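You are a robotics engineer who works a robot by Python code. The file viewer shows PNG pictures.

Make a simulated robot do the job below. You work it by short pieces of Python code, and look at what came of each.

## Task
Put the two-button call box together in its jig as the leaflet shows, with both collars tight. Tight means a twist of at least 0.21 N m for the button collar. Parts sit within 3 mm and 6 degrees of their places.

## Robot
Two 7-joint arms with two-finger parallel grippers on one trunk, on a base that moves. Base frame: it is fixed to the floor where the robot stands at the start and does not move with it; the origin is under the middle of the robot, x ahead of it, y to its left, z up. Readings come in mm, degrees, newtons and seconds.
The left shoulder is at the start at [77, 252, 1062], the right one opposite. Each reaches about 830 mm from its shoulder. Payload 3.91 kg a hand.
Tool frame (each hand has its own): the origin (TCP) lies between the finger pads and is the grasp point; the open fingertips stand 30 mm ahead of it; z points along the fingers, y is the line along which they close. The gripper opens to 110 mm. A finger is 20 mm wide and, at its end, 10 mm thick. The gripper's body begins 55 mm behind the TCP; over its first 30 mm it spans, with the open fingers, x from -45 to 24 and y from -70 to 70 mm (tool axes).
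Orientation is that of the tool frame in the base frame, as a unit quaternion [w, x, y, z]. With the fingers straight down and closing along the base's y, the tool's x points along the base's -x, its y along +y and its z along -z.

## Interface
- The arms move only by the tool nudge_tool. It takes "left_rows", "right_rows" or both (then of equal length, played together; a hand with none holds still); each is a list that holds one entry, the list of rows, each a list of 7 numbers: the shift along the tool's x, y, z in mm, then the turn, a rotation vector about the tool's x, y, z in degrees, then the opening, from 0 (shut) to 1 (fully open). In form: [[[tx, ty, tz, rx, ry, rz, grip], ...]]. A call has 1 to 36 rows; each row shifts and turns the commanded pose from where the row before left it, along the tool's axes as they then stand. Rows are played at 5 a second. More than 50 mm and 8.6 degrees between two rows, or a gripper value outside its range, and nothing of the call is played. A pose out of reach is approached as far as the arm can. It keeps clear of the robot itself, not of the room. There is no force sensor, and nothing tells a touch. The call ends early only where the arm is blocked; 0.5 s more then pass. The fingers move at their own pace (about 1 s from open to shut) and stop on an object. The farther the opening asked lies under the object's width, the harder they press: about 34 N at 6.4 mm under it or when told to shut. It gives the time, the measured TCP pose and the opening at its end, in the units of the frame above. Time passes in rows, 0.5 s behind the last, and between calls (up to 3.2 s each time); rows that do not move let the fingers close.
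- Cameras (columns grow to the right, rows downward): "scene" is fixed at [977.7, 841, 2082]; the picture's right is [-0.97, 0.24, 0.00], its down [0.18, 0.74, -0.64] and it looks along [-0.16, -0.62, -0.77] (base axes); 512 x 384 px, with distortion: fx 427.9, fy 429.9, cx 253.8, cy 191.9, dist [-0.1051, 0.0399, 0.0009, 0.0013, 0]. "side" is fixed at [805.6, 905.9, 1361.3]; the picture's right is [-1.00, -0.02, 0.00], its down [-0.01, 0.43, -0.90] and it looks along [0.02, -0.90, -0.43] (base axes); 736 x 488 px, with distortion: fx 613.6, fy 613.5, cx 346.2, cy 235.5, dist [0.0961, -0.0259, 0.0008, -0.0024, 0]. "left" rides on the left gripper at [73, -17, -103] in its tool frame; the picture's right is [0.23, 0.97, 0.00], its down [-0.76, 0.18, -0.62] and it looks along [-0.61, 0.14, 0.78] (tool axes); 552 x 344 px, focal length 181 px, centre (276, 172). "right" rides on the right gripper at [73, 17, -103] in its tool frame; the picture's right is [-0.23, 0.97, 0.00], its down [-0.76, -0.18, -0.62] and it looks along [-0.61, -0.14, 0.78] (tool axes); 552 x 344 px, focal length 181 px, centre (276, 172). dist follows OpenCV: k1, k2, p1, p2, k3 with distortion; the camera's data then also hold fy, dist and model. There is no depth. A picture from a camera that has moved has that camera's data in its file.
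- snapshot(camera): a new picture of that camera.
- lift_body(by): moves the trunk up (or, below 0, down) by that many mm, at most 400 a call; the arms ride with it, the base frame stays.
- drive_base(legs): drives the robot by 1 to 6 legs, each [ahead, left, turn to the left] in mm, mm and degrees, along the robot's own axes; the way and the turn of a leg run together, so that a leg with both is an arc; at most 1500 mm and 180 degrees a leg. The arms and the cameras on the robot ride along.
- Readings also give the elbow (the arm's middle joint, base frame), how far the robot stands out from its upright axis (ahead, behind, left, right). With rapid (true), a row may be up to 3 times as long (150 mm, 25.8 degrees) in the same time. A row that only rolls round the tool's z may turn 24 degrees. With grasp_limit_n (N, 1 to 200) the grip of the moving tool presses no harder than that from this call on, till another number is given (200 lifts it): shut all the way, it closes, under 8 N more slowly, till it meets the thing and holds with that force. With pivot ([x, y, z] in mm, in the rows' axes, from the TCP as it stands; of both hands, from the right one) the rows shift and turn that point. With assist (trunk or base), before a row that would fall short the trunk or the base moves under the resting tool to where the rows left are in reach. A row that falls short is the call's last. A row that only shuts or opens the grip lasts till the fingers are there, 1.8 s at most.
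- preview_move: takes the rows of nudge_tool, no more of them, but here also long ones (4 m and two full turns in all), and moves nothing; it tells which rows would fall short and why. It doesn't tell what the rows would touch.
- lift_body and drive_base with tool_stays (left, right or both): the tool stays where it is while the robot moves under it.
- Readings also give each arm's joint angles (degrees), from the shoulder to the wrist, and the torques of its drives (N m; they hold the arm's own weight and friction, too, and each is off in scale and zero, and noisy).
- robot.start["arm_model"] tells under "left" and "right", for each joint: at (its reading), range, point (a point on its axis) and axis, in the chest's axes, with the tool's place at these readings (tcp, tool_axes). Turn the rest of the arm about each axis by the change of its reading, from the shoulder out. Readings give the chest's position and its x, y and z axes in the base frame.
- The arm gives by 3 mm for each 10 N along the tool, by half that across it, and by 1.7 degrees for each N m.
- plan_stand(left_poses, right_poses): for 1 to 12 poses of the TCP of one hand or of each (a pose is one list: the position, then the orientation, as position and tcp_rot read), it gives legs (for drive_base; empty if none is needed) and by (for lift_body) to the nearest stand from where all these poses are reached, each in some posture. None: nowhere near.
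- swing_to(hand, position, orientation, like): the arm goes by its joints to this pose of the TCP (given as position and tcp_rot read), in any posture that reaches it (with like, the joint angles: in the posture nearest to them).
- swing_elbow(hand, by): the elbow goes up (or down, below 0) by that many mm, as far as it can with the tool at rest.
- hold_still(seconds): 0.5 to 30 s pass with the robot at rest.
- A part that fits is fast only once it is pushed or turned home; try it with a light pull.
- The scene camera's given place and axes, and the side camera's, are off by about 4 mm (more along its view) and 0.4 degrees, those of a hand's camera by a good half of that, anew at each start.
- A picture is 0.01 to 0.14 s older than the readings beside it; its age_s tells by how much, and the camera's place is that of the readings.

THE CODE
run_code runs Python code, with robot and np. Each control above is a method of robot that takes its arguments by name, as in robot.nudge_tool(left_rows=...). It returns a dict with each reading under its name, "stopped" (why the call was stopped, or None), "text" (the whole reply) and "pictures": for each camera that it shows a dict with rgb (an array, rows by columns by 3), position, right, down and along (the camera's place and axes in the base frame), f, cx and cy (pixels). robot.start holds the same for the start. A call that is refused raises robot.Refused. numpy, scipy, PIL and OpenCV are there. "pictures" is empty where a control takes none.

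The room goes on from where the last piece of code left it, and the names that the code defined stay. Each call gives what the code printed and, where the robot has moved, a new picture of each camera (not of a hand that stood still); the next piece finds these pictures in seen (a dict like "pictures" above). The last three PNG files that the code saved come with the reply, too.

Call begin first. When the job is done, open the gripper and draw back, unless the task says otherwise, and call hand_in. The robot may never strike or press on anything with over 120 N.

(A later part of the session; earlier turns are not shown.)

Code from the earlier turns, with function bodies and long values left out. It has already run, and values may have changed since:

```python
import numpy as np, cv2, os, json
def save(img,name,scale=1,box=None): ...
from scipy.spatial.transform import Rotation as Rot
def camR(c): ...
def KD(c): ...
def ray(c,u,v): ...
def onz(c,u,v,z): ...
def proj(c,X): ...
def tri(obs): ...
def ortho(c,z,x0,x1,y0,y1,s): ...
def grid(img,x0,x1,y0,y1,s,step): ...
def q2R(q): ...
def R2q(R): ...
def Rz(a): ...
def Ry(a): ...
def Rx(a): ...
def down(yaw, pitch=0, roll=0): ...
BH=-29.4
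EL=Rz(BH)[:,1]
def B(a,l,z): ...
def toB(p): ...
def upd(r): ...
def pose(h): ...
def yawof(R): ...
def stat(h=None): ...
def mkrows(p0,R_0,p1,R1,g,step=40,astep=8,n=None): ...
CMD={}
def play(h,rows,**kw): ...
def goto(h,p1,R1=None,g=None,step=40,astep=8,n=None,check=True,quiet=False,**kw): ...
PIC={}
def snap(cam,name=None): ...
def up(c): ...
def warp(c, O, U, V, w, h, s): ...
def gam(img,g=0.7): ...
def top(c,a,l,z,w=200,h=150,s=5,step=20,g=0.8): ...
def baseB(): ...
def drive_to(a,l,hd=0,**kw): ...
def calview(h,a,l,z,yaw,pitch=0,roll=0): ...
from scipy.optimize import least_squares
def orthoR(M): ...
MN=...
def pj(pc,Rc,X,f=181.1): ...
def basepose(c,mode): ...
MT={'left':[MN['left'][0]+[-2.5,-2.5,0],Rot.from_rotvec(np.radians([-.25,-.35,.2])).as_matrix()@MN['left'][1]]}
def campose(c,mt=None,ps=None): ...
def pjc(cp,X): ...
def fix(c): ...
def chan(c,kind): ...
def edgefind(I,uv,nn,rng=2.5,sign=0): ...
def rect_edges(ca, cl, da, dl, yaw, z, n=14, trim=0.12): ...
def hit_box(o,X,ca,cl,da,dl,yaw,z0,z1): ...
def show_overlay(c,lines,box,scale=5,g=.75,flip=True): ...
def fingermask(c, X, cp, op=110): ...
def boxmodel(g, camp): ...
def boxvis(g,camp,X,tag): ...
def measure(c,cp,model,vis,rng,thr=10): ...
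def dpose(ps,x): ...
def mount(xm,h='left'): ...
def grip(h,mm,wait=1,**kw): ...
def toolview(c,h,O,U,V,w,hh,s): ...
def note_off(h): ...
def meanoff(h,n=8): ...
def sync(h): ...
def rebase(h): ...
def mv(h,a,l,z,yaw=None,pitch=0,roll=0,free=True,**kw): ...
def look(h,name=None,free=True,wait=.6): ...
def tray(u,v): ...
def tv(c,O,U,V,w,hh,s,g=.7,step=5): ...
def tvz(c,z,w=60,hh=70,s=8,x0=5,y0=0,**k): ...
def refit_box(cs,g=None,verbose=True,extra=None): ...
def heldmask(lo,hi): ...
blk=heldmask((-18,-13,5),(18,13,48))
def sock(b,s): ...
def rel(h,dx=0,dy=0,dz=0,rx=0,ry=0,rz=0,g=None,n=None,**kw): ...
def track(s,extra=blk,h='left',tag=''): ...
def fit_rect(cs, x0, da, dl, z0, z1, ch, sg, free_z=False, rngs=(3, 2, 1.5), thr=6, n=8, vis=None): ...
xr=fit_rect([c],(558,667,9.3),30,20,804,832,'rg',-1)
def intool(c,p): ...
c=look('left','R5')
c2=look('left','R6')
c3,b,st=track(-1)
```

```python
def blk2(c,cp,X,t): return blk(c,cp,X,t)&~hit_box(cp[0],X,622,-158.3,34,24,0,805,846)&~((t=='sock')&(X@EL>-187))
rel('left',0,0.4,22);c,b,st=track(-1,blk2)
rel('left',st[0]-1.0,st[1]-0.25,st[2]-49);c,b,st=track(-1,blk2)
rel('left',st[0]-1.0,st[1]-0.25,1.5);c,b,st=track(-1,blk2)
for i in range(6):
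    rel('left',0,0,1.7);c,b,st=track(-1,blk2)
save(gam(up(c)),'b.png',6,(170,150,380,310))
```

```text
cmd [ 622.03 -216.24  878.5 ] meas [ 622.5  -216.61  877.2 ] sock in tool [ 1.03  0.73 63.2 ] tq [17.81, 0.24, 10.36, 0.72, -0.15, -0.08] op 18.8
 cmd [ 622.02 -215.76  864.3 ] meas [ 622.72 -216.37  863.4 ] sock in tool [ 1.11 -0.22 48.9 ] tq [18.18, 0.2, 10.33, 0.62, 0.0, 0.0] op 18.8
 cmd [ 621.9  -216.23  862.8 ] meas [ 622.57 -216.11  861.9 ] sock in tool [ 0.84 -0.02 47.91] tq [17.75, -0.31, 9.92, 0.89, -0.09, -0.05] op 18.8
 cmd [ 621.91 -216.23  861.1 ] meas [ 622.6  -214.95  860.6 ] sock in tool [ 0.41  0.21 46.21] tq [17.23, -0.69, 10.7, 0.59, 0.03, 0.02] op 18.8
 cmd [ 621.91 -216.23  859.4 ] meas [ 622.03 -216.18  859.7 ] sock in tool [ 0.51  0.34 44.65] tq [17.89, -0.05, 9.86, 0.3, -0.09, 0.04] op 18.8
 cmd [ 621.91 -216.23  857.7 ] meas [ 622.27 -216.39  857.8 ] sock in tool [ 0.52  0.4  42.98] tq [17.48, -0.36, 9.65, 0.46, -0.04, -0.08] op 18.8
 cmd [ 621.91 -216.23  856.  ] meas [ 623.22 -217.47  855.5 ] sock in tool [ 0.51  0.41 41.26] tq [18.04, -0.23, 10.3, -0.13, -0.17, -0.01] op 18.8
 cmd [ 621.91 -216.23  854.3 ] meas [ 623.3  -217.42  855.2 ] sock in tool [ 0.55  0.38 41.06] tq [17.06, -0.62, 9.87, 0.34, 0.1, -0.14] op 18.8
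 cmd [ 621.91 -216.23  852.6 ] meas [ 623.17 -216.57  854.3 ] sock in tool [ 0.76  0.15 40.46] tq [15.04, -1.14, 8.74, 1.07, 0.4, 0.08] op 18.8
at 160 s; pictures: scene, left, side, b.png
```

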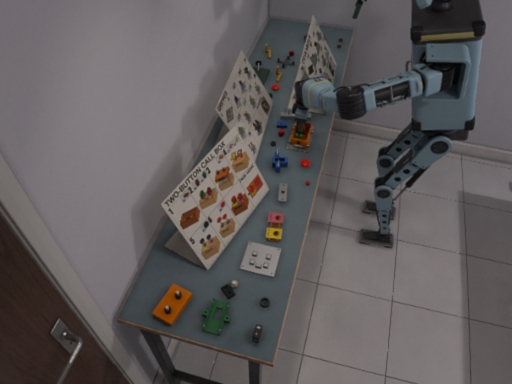

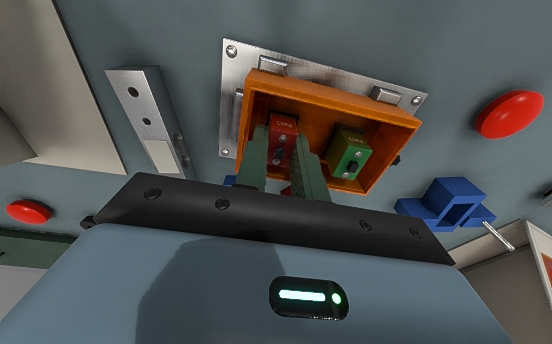

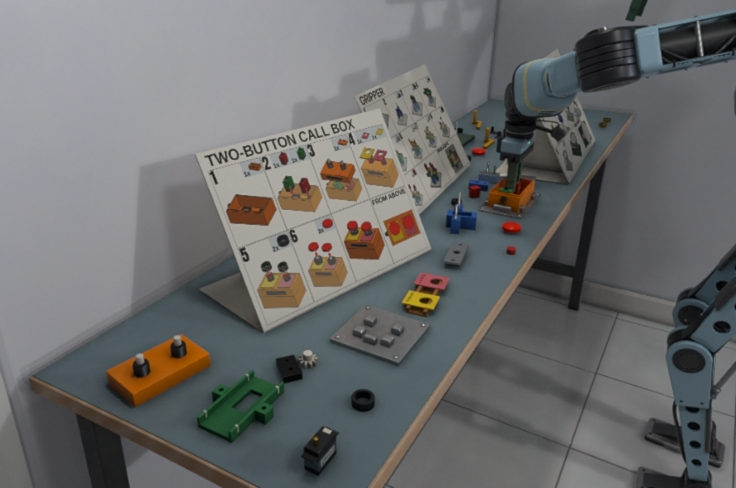

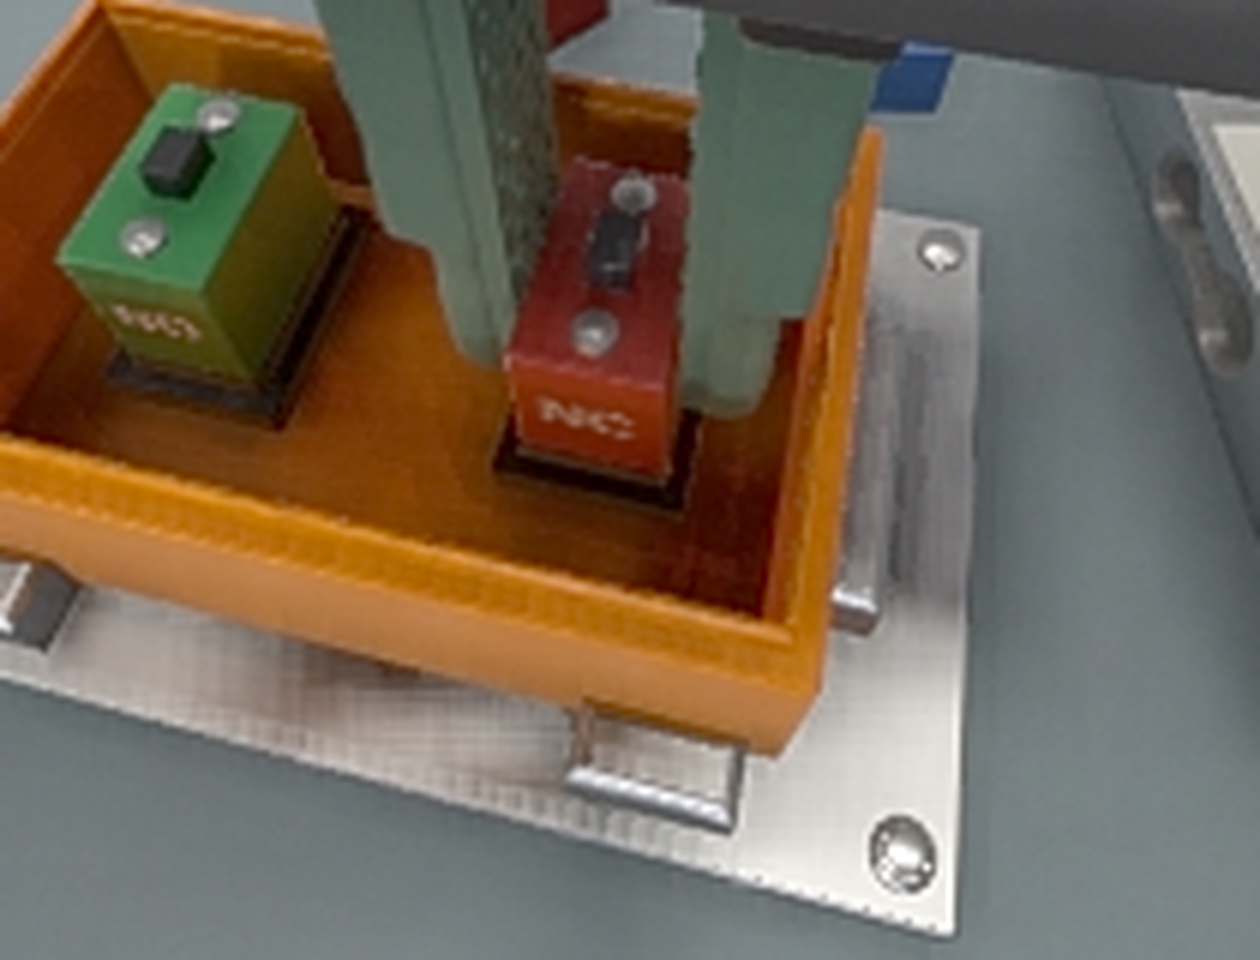

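```python
for i in range(3):
    rel('left',0,0,1.6);c,b,st=track(-1,blk2)
rel('left',0,0,-7.2);track(-1,blk2,tag='neutral')
for i in range(2):
    rel('left',0,0,-1.2);c,b,st=track(-1,blk2,tag='pull')
```

```text
cmd [ 621.92 -216.23  851.  ] meas [ 623.09 -216.62  854.3 ] sock in tool [ 0.77  0.15 40.45] tq [13.61, -1.26, 7.4, 1.05, 0.44, -0.07] op 18.8
 cmd [ 621.92 -216.22  849.4 ] meas [ 623.09 -216.62  854.3 ] sock in tool [ 0.77  0.14 40.47] tq [11.81, -1.71, 6.66, 0.6, 0.14, -0.42] op 18.8
 cmd [ 621.92 -216.22  847.8 ] meas [ 623.13 -216.71  854.3 ] sock in tool [ 0.78  0.14 40.5 ] tq [10.19, -1.83, 4.9, -0.07, 0.16, -0.57] op 18.8
neutral cmd [ 621.91 -216.23  855.  ] meas [ 623.13 -216.71  854.4 ] sock in tool [ 0.79  0.14 40.5 ] tq [17.66, -0.83, 10.4, 0.65, -0.06, 0.03] op 18.8
pull cmd [ 621.91 -216.23  856.2 ] meas [ 622.8  -216.32  855.4 ] sock in tool [ 0.82  0.26 40.55] tq [18.36, 1.0, 9.83, 1.58, 0.5, 0.28] op 18.8
pull cmd [ 621.91 -216.23  857.4 ] meas [ 622.61 -215.97  857.6 ] sock in tool [ 0.92  0.79 41.08] tq [17.97, 0.53, 10.03, 1.51, 0.22, 0.13] op 18.8
at 162 s; pictures: scene, side
```

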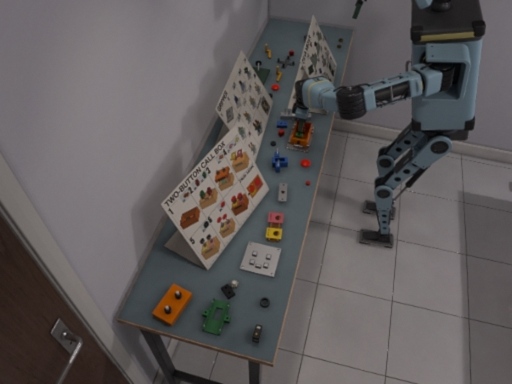

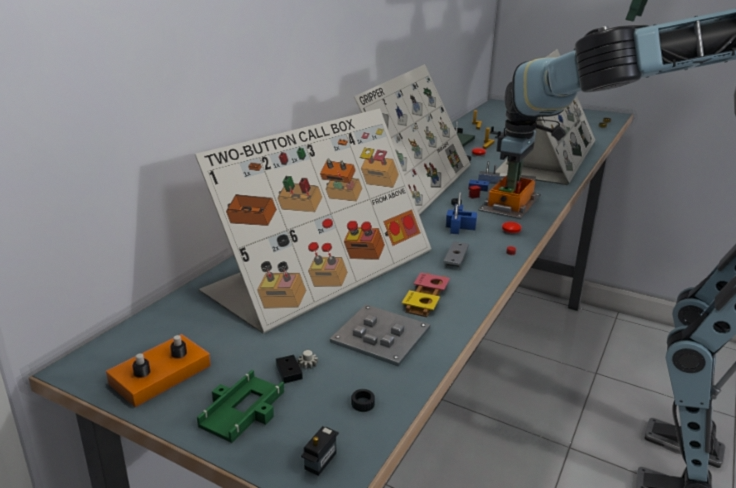

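```python
rel('left',0,0,5);track(-1,blk2);rel('left',0,0,-2.4);track(-1,blk2)
grip('left',25)
rel('left',0,0,-60,step=15)
mv('left',625,-180,920,0,g=1)
c=look('left','Rdone')
def both(c,cp,X,t): return ~hit_box(cp[0],X,622,-158.3,34,24,0,805,846)&~hit_box(cp[0],X,622,-216.3,34,24,0,805,846)
for tg in('jig','rim'): refit_box([c],extra=lambda c,cp,X,t:both(c,cp,X,t)&(t==tg))
save(np.hstack([top(fix(c),620,-187,z,140,90,6,10) for z in(841.3,804)]),'a.png')
```

```text
cmd [ 621.91 -216.23  852.4 ] meas [ 623.26 -216.52  853.9 ] sock in tool [ 0.82  0.26 40.65] tq [15.38, -0.65, 8.69, -0.3, 0.1, -0.08] op 18.8
 cmd [ 621.91 -216.23  854.8 ] meas [ 623.31 -216.61  853.9 ] sock in tool [ 0.81  0.28 40.67] tq [18.12, 0.49, 10.19, 1.17, -0.04, 0.16] op 18.8
left opening 24.9
left at [ 625.06 -179.58  919.4 ] err [ 0.06  0.42 -0.6 ] rot [-0.33 -0.09 -0.03] open 109.9 q7 -129.6
box shift a,l,z,yaw [-0.48 -0.13 -0.11  0.06] n 62 med 0.12
box shift a,l,z,yaw [-0.61 -0.54 -0.38 -0.07] n 55 med 0.09
at 167 s; pictures: scene, left, side, a.png
```

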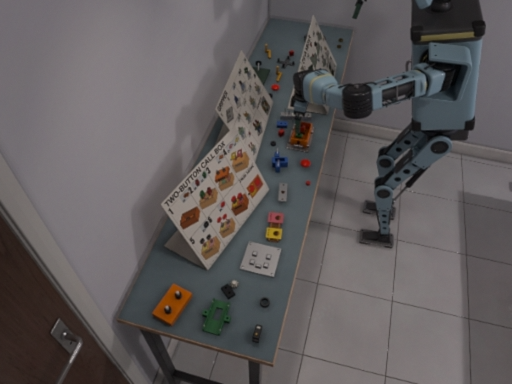

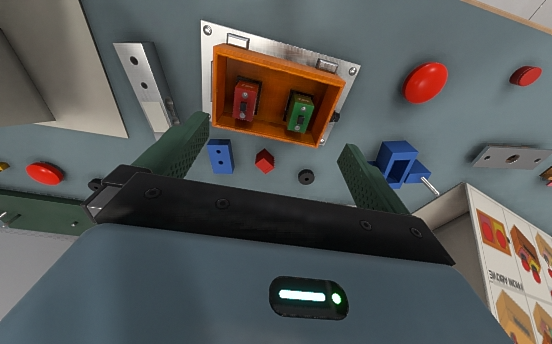

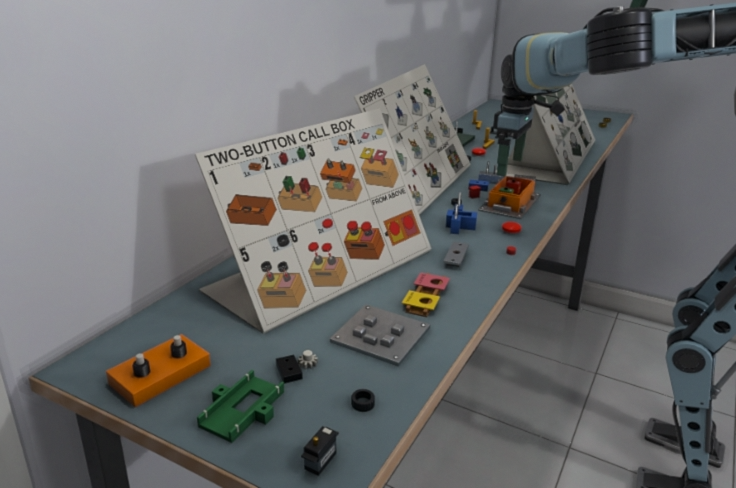

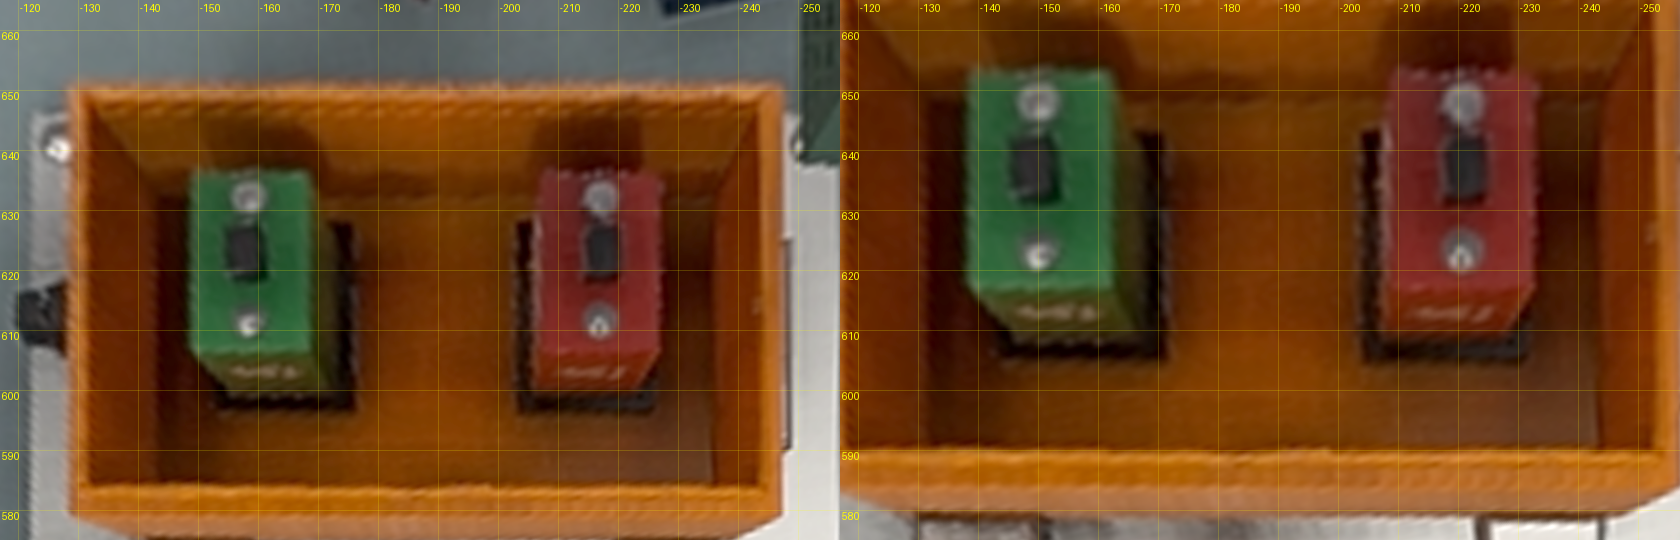

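```python
mv('left',560,-170,1030,0)
drive_to(120,430)
drive_to(250,430)
stat()
mv('left',800,700,970,0);c=look('left','D1')
mv('left',845,700,950,77);c=look('left','D2')
mv('left',870,700,950,167);c=look('left','D3')
mv('left',853,705,920,257);c=look('left','D4')
ims=[cv2.resize(gam(up(PIC[k])[120:344,120:440]),None,fx=2.6,fy=2.6,interpolation=cv2.INTER_CUBIC) for k in('D1','D2','D3','D4')]
save(np.vstack([np.hstack(ims[:2]),np.hstack(ims[2:])]),'a.png')
ims=[top(fix(PIC[k]),853,700,820,160,130,5,10) for k in('D1','D2','D3','D4')]
save(np.vstack([np.hstack(ims[:2]),np.hstack(ims[2:])]),'b.png')
```

```text
left at [ 558.76 -169.08 1029.2 ] err [-1.24  0.92 -0.8 ] rot [ 0.08  0.14 -0.03] open 109.9 q7 -122.5
base (array([124.63, 428.23]), 0.09999999999999787)
base (array([250.99, 430.91]), 0.5)
left p [ 936.5  269.1 1030.8] B [ 683.79  694.18 1030.8 ] yaw -29.4 z [-0.  0. -1.] open 109.9 q [114.5, 53.7, -102.4, 112.4, -86.8, 83.5, -122.5] elbow [890.4, 571.3, 1251.7]
right p [ 625.8 -125.1 1199.5] B [ 606.62  198.22 1199.5 ] yaw -29.6 z [ 0.15 -0.09 -0.98] open 109.8 q [128.2, 57.1, -83.2, 128.1, -73.3, 99.4, -106.6] elbow [371.4, -303.8, 1307.5]
t 179.9 base [430.2, 252.2, -28.9] trunk [-479.0, 35.0] out [488.0, 280.0, 574.0, 582.0]
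left at [799.98 699.62 970.9 ] err [-0.02 -0.38  0.9 ] rot [-0.06  0.22 -0.15] open 109.9 q7 -139.3
left at [842.88 700.49 950.  ] err [-2.12  0.49  0.  ] rot [ 0.05 -0.32  0.2 ] open 109.9 q7 -70.2
left at [870.13 700.81 948.9 ] err [ 0.13  0.81 -1.1 ] rot [ 0.13 -0.1  -0.05] open 109.9 q7 13.4
left at [852.83 704.83 918.8 ] err [-0.17 -0.17 -1.2 ] rot [ 0.02 -0.16  0.05] open 109.9 q7 106.0
at 192 s; pictures: scene, right, left, side, a.png, b.png
```

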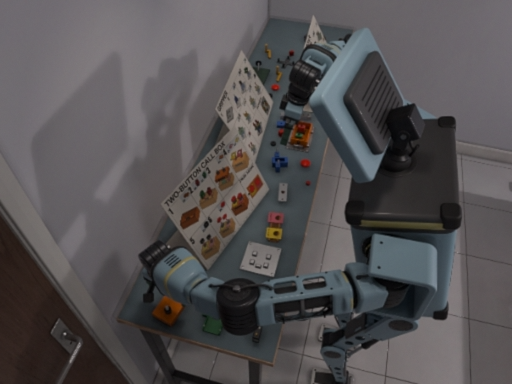

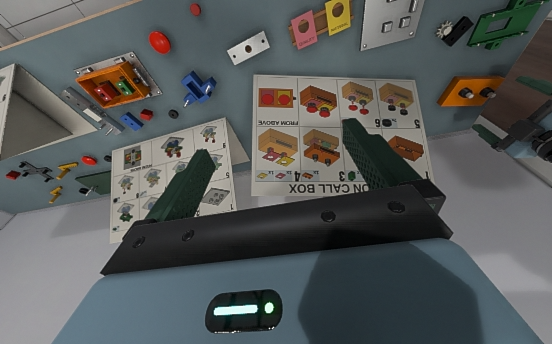

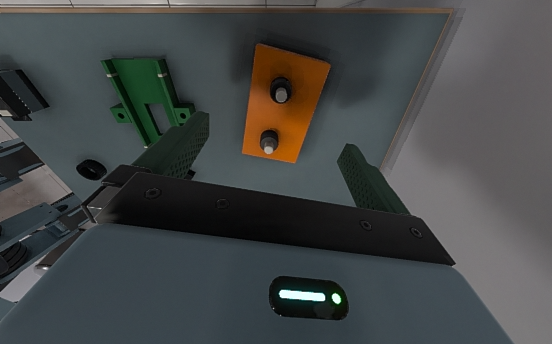

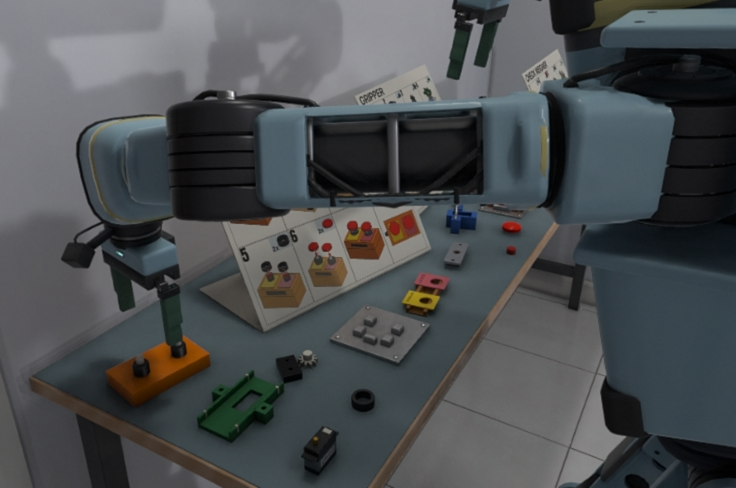

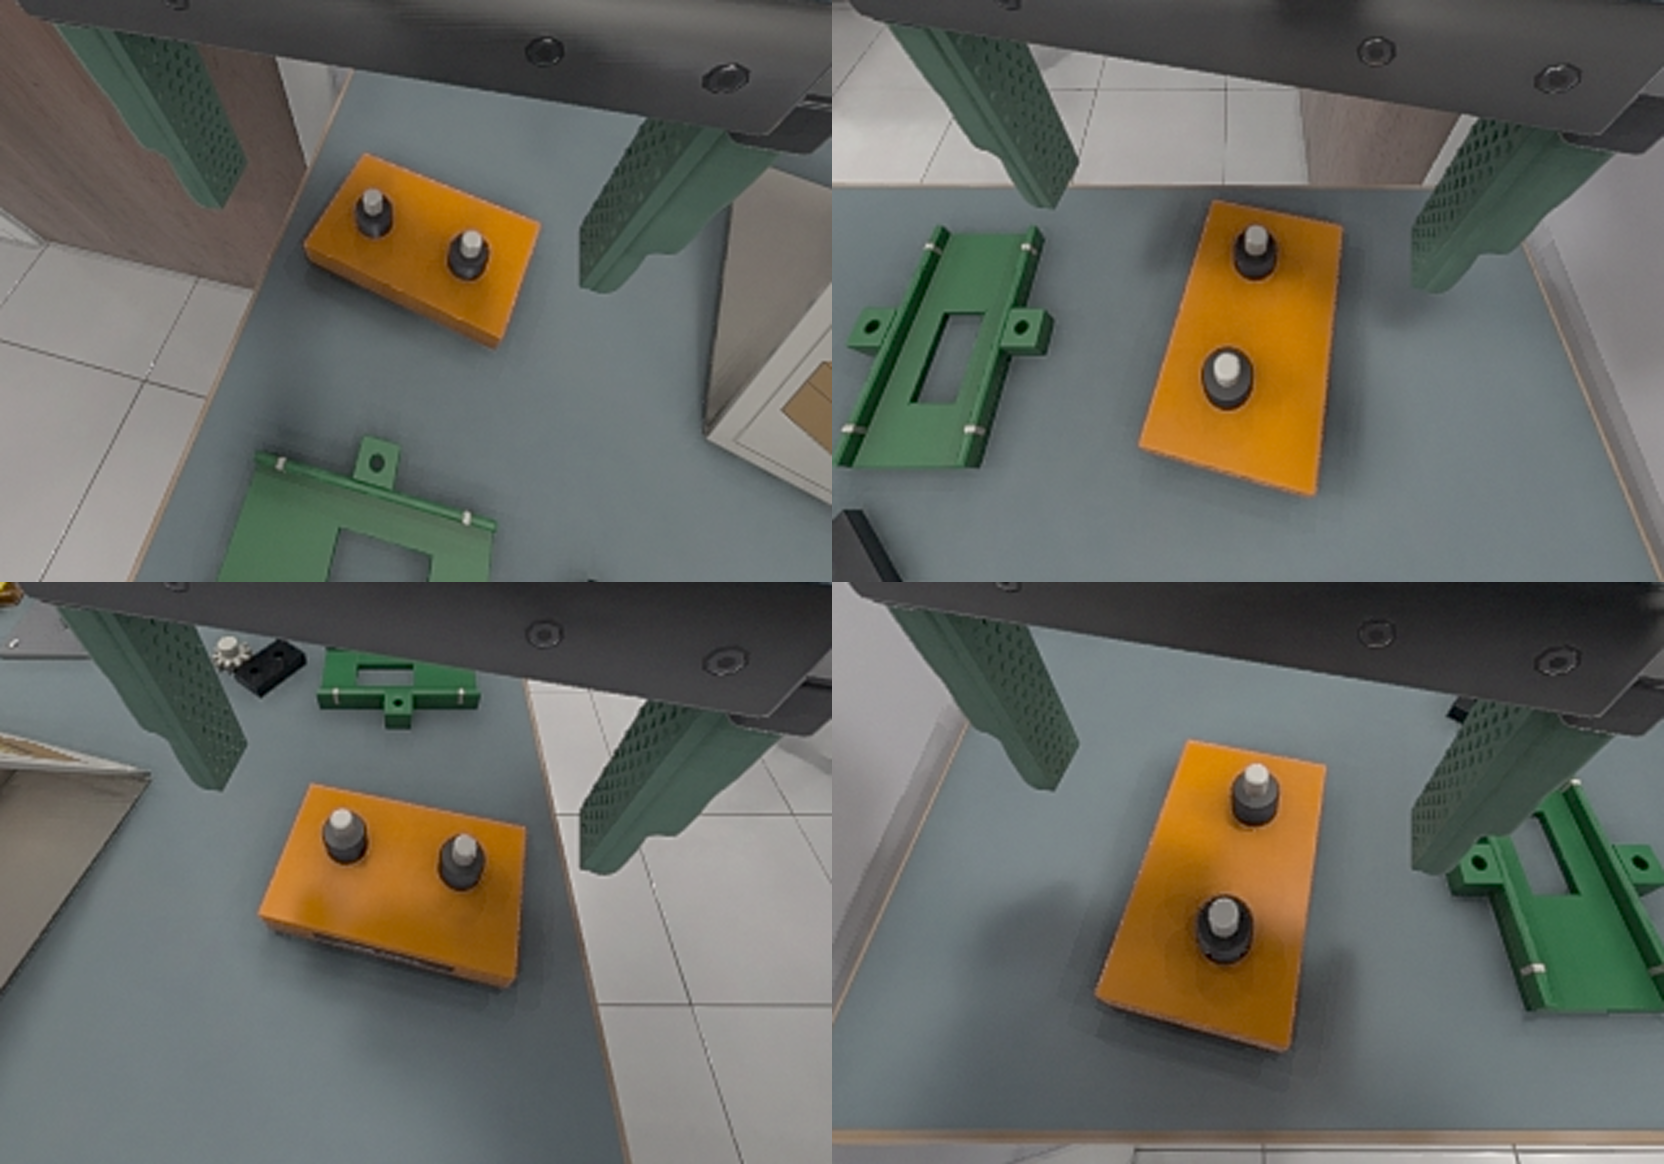

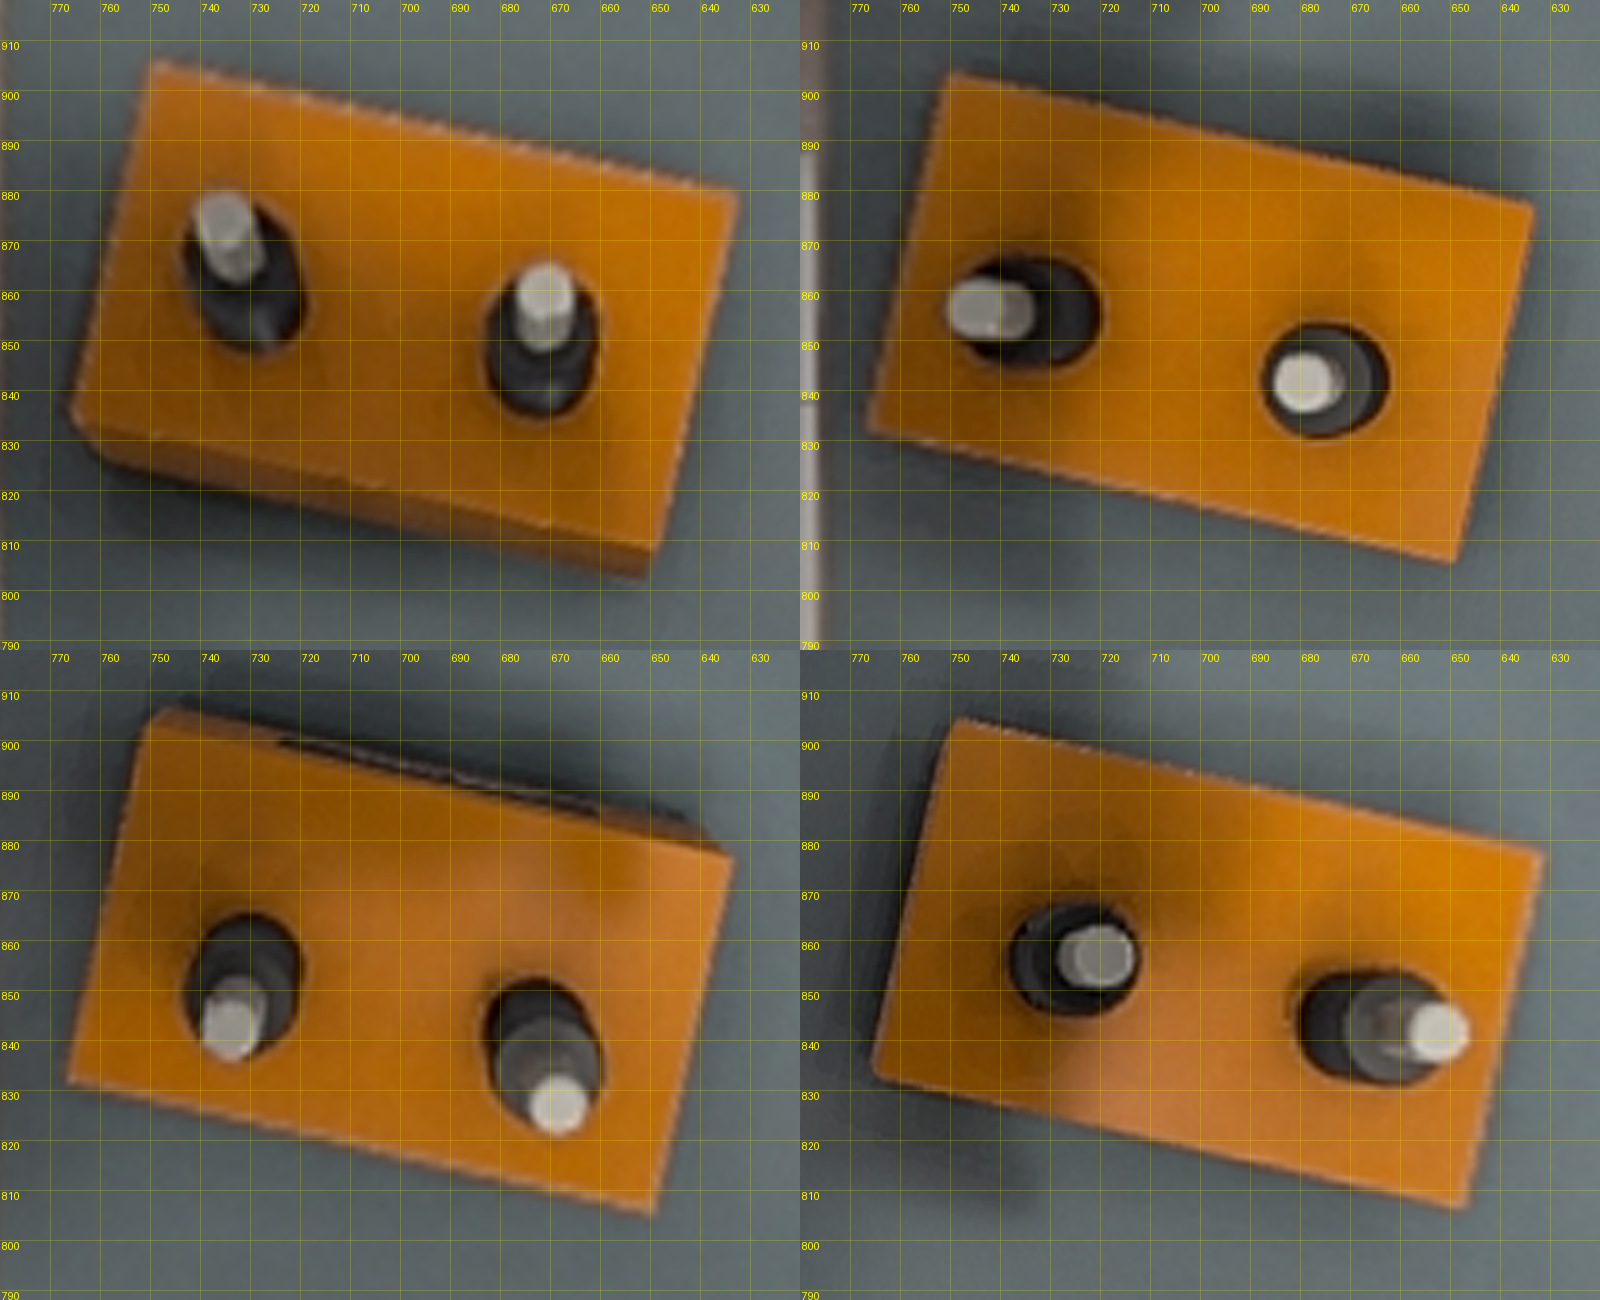

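```python
cs=[PIC[k] for k in('D1','D2','D3','D4')]
def fit_rect2(cs,x0,ch,sg,zb,rngs=(3,2,1.5),n=12):
    x=np.array(x0,float);cps=[campose(c) for c in cs]
    def model(x,camp,xr):
        T=rect_edges(x[0],x[1],x[3],x[4],x[2],x[5],n,.1);Tr=rect_edges(xr[0],xr[1],xr[3],xr[4],xr[2],xr[5],n,.1)
        return [(T[k][0],T[k][1],ch,sg,'r') for k in range(4) if (camp-Tr[k][0][0])@Tr[k][1]<-1]
    for rng in rngs:
        xr=x.copy();Ms=[measure(c,cp,model(x,cp[0],xr),lambda X,t:np.ones(len(X),bool),rng,8) for c,cp in zip(cs,cps)]
        def res(x): return np.concatenate([((pjc(cp,X)-q)*nn).sum(1)[ok] for cp,M in zip(cps,Ms) for (X,*_),(ok,q,nn) in zip(model(x,cp[0],xr),M)])
        so=least_squares(res,x,loss='soft_l1',f_scale=.5);x=so.x
    print('rect',x,'n',len(so.fun),'med',np.median(np.abs(so.fun)).round(2));return x
xl=fit_rect2(cs,(855,699.5,-13,72.5,119.5,821),'or',-1,800)
mv('left',xl[0],xl[1],900,xl[2]+90,g=90/110)
c=look('left','D5');xr=fit_rect([c],xl[:3],72.1,119.2,800,xl[5],'or',-1,free_z=True)
st=intool(c,B(xr[0],xr[1],xl[5]+xr[3]));print(st,yawof(c['use'][1])-BH-90-xr[2])
```

```text
rect [854.95 699.44 -12.77  72.61 119.62 821.97] n 144 med 0.29
left at [855.7  699.33 899.7 ] err [ 0.75 -0.12 -0.3 ] rot [ 0.18 -0.14 -0.29] open 89.5 q7 -74.4
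rect [854.98 699.35 -12.67  -0.31] n 33 med 0.15
[ 0.25  0.5  78.17] -0.21710316881501512
at 197 s; pictures: scene, left, side
```

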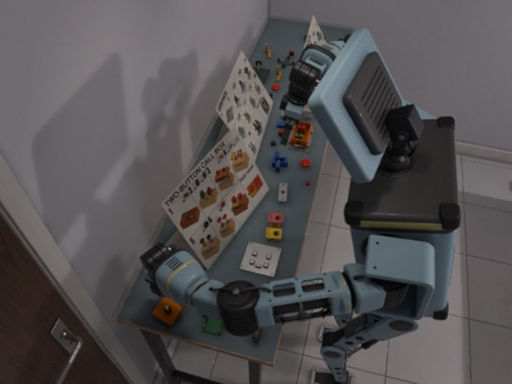

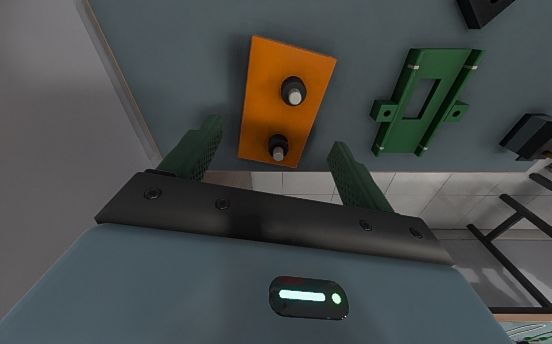

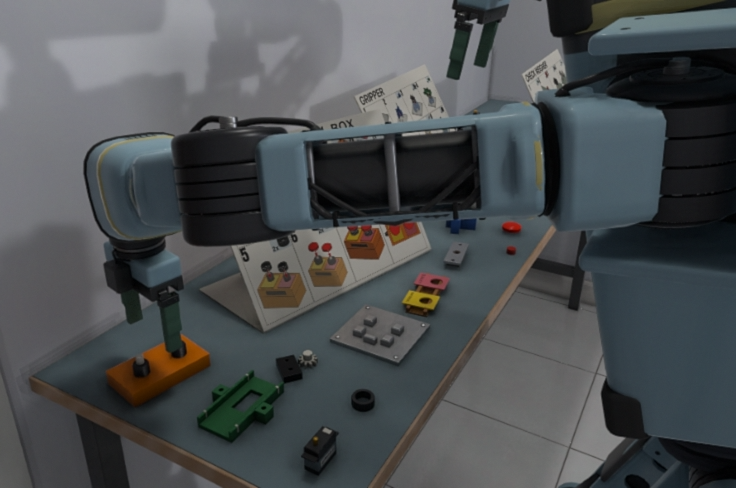

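```python
rel('left',0,0,64.5,step=15)
c=look('left','D6');xr=fit_rect([c],xl[:3],72.1,119.2,800,xl[5],'or',-1,free_z=True);print(intool(c,B(xr[0],xr[1],xl[5]+xr[3])))
grip('left',0)
rel('left',0,0,-90,step=20)
c=look('left','D7')
def circ(C,r,n=24,U=(1,0,0),V=(0,1,0),a0=0,a1=360):
    t=np.radians(np.linspace(a0,a1,n,endpoint=(a1-a0)<360));N=np.cos(t)[:,None]*np.array(U)+np.sin(t)[:,None]*np.array(V);return np.array(C)+r*N,N
def fit_tool(c,modelf,x0,prior,rngs=(3,2,1.5),thr=8,verbose=True):
    # modelf(x) -> list of (points, normals, chan, sign, tag) in the tool frame
    cc=dict(c);cc['use']=(np.zeros(3),np.eye(3));cp=campose(cc);x=np.array(x0,float)
    for rng in rngs:
        M=measure(cc,cp,modelf(x),lambda X,t:np.ones(len(X),bool),rng,thr)
        def res(x): return np.concatenate([((pjc(cp,X)-q)*nn).sum(1)[ok] for (X,*_),(ok,q,nn) in zip(modelf(x),M)]+[(x-x0)/prior*.2])
        so=least_squares(res,x,loss='cauchy',f_scale=.3);x=so.x
    if verbose:print('in tool',x,'n',len(so.fun),'med',np.median(np.abs(so.fun)).round(2))
    return x,[pjc(cp,X)[ok] for (X,*_),(ok,q,nn) in zip(modelf(x),M)]
def rigid(x,items):
    R=Rot.from_rotvec(np.radians(x[3:6])).as_matrix();return [(x[:3]+X@R.T,n@R.T,*r) for X,n,*r in items]
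def lidmodel(x,L=119.2,W=72.1):
    t=np.linspace(-.9,.9,20);o=0*t;it=[]
    for sx in(1,-1): it.append((np.stack([o+sx*L/2,t*W/2,o],1),np.array([sx,0,0.]),'or',-1,'e'))
    for sy in(1,-1): it.append((np.stack([t*L/2,o+sy*W/2,o],1),np.array([0,sy,0.]),'or',-1,'s'))
    it[0]=(it[0][0]+[0,0,21.5],)+it[0][1:]
    return rigid(x,it)
xh,L=fit_tool(c,lidmodel,[0,0,13.5,0,0,0],np.array([2,2,2,1,1,1]))
save(show_overlay(c,L,(180,0,400,210),5),'a.png')
save(tvz(c,xh[2],w=100,hh=150,s=7,x0=0),'b.png')
```

```text
rect [855.37 699.99 -12.7    0.82] n 21 med 0.04
[-0.47  0.18 12.64]
left opening 72.5
in tool [-0.61  0.04 12.88  1.01  0.79 -0.09] n 47 med 0.05
at 202 s; pictures: scene, left, side, a.png, b.png
```

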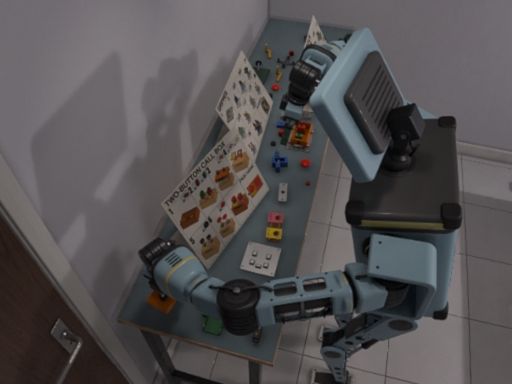

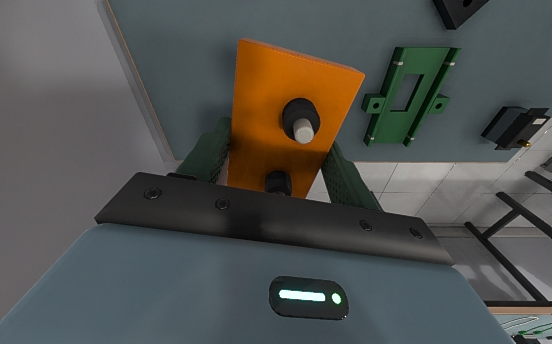

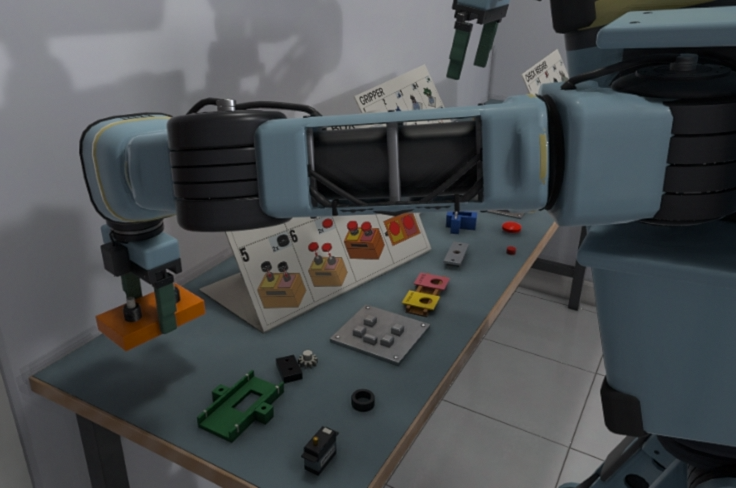

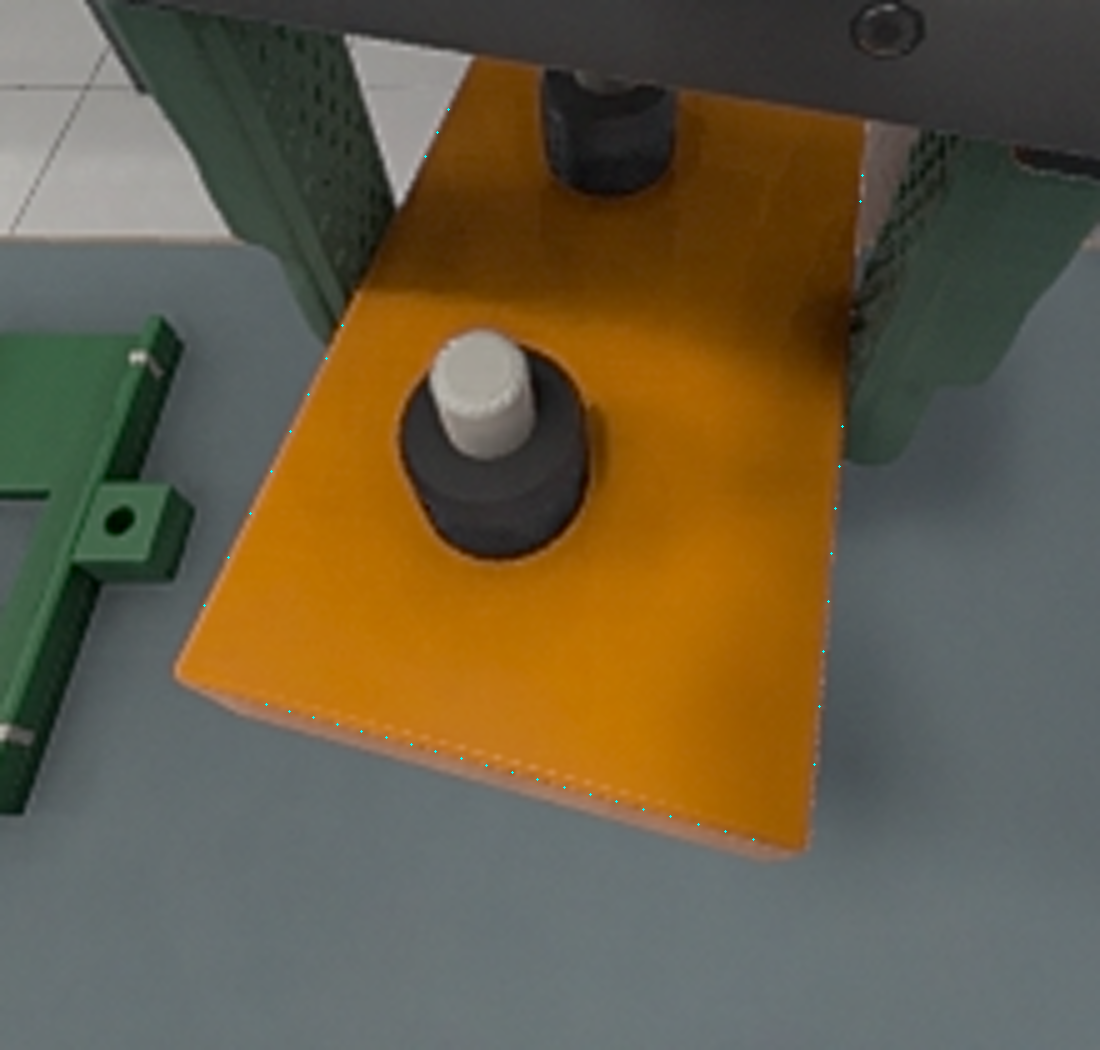

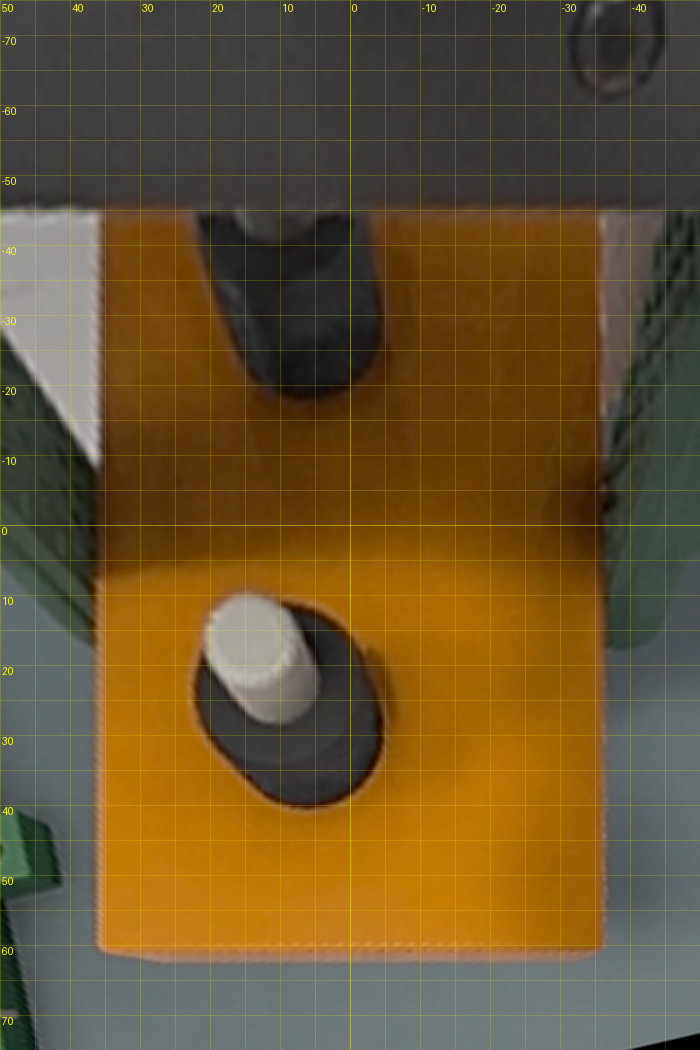

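```python
mv('left',830,700,1000,77)
mv('left',690,690,1030,180)
mv('left',690,680,1030,270)
drive_to(120,430)
drive_to(120,-410)
mv('left',600,-150,990,270)
stat()
p,R=CMD['right']
for tgt in[(B(430,-420,1050),down(BH+20,45)),(B(490,-250,890),down(BH+20,50))]:
    print(robot.preview_move(right_rows=[mkrows(p,R,*tgt,1)])['text'])
```

```text
left at [830.47 701.53 998.8 ] err [ 0.47  1.53 -1.2 ] rot [ 0.18 -0.14  0.05] open 72.5 q7 -67.3
left at [ 690.35  690.07 1029.8 ] err [ 0.35  0.07 -0.2 ] rot [-0.22 -0.06 -0.26] open 72.5 q7 57.0
left at [ 689.51  679.95 1027.9 ] err [-0.49 -0.05 -2.1 ] rot [-0.06 -0.1  -0.09] open 72.5 q7 148.5
base (array([119.88, 432.79]), 0.5999999999999979)
base (array([ 110.9 , -398.48]), -0.10000000000000142)
left at [ 598.34 -150.91  990.4 ] err [-1.66 -0.91  0.4 ] rot [ 0.04 -0.16 -0.19] open 72.5 q7 143.1
left p [ 447.2 -425.2  990.4] B [ 598.34 -150.91  990.4 ] yaw -119.6 z [ 0. -0. -1.] open 72.5 q [113.7, 45.4, -109.7, 100.1, -86.5, 75.6, 143.1] elbow [380.0, -134.1, 1254.2]
right p [  95.6 -782.  1200. ] B [ 467.17 -634.36 1200.  ] yaw -30.1 z [ 0.15 -0.09 -0.98] open 109.8 q [128.1, 57.1, -83.3, 128.1, -73.4, 99.3, -106.7] elbow [-164.1, -959.6, 1309.5]
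t 221.5 base [-99.0, -401.6, -29.5] trunk [-480.0, 34.0] out [542.0, 280.0, 545.0, 581.0]
right hand would fall short: row 4, 5, 6, 7 (row 4: joint 4 at its end (1 is at the shoulder); short by 23.0 mm and 4.0 degrees; no clear posture reaches the last pose from here; it does with the base -71.0 mm ahead and 71.0 to the left; it does with the tool turned by [-10.0, 2.0, -11.0] degrees about the base axes; with assist the robot looks for a place from which the rows are in reach)
every row is in reach
at 221 s; pictures: scene, right, left, side
```

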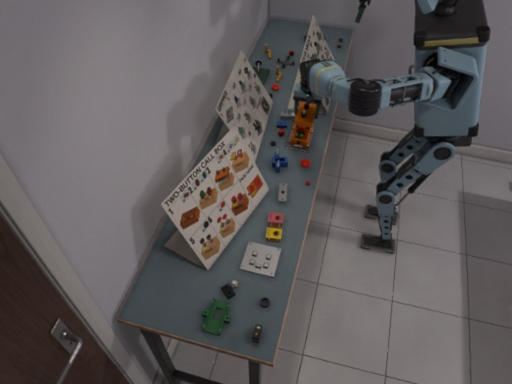

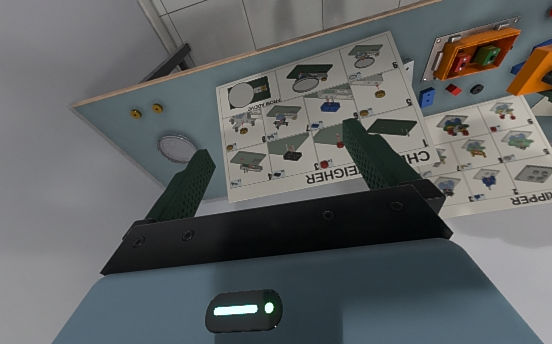

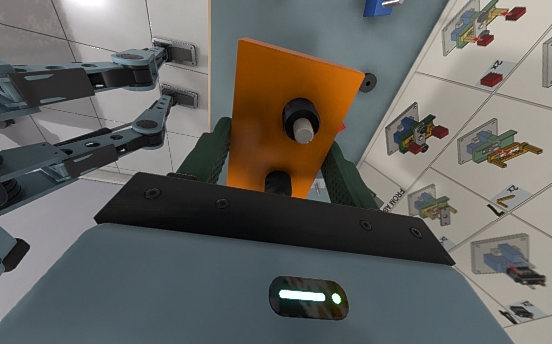

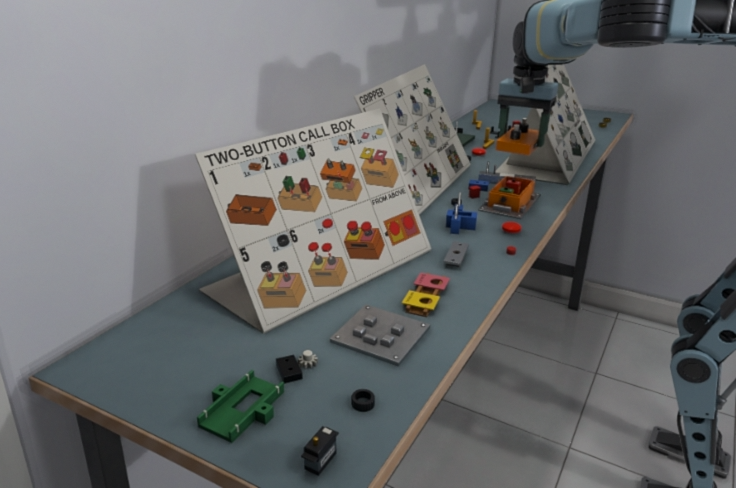

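```python
mv('right',485,-255,890,20,50)
stat()
mv('left',616,-150,930,270)
lidm=heldmask((-63,-39,-22),(63,39,37))
def lidx(c,cp,X,t): return lidm(c,cp,X,t)&both(c,cp,X,t)
mv('left',616,-270,1100,270) if False else None
c=look('left','D8')
mv('left',616,-187.6,890,270)
c2=look('left','D9')
MN['right']=(np.array([73,17,-103.]),None)
cr=look('right','DR0')
MN['right']=(np.array([73,17,-103.]),orthoR(cr['tcp'][1].T@camR(cr).T));MT['right']=MN['right']
save(gam(up(cr)),'a.png',3)
save(np.hstack([gam(up(k))[100:344,150:400] for k in(c,c2)]),'b.png',3.2)
```

```text
right at [ 484.88 -255.93  889.9 ] err [-0.12 -0.93 -0.1 ] rot [0.08 0.21 0.11] open 109.8 q7 -67.4
left p [ 447.2 -425.1  990.7] B [ 598.29 -150.82  990.7 ] yaw -119.6 z [ 0.  0. -1.] open 72.5 q [114.0, 45.4, -110.3, 100.0, -86.2, 75.2, 143.0] elbow [378.4, -132.5, 1257.0]
right p [ 296.8 -461.   889.9] B [ 484.88 -255.93  889.9 ] yaw -9.3 z [ 0.75 -0.12 -0.65] open 109.8 q [92.2, -10.5, -119.0, 100.3, -158.7, 80.9, -67.4] elbow [116.6, -714.6, 1141.0]
t 224.6 base [-99.0, -401.7, -29.5] trunk [-480.0, 34.0] out [542.0, 280.0, 545.0, 317.0]
left at [ 615.97 -149.81  927.9 ] err [-0.03  0.19 -2.1 ] rot [0.   0.   0.33] open 72.5 q7 141.0
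left at [ 615.07 -187.74  888.5 ] err [-0.93 -0.14 -1.5 ] rot [0.06 0.1  0.33] open 72.5 q7 145.0
at 228 s; pictures: scene, right, left, side, a.png, b.png
```

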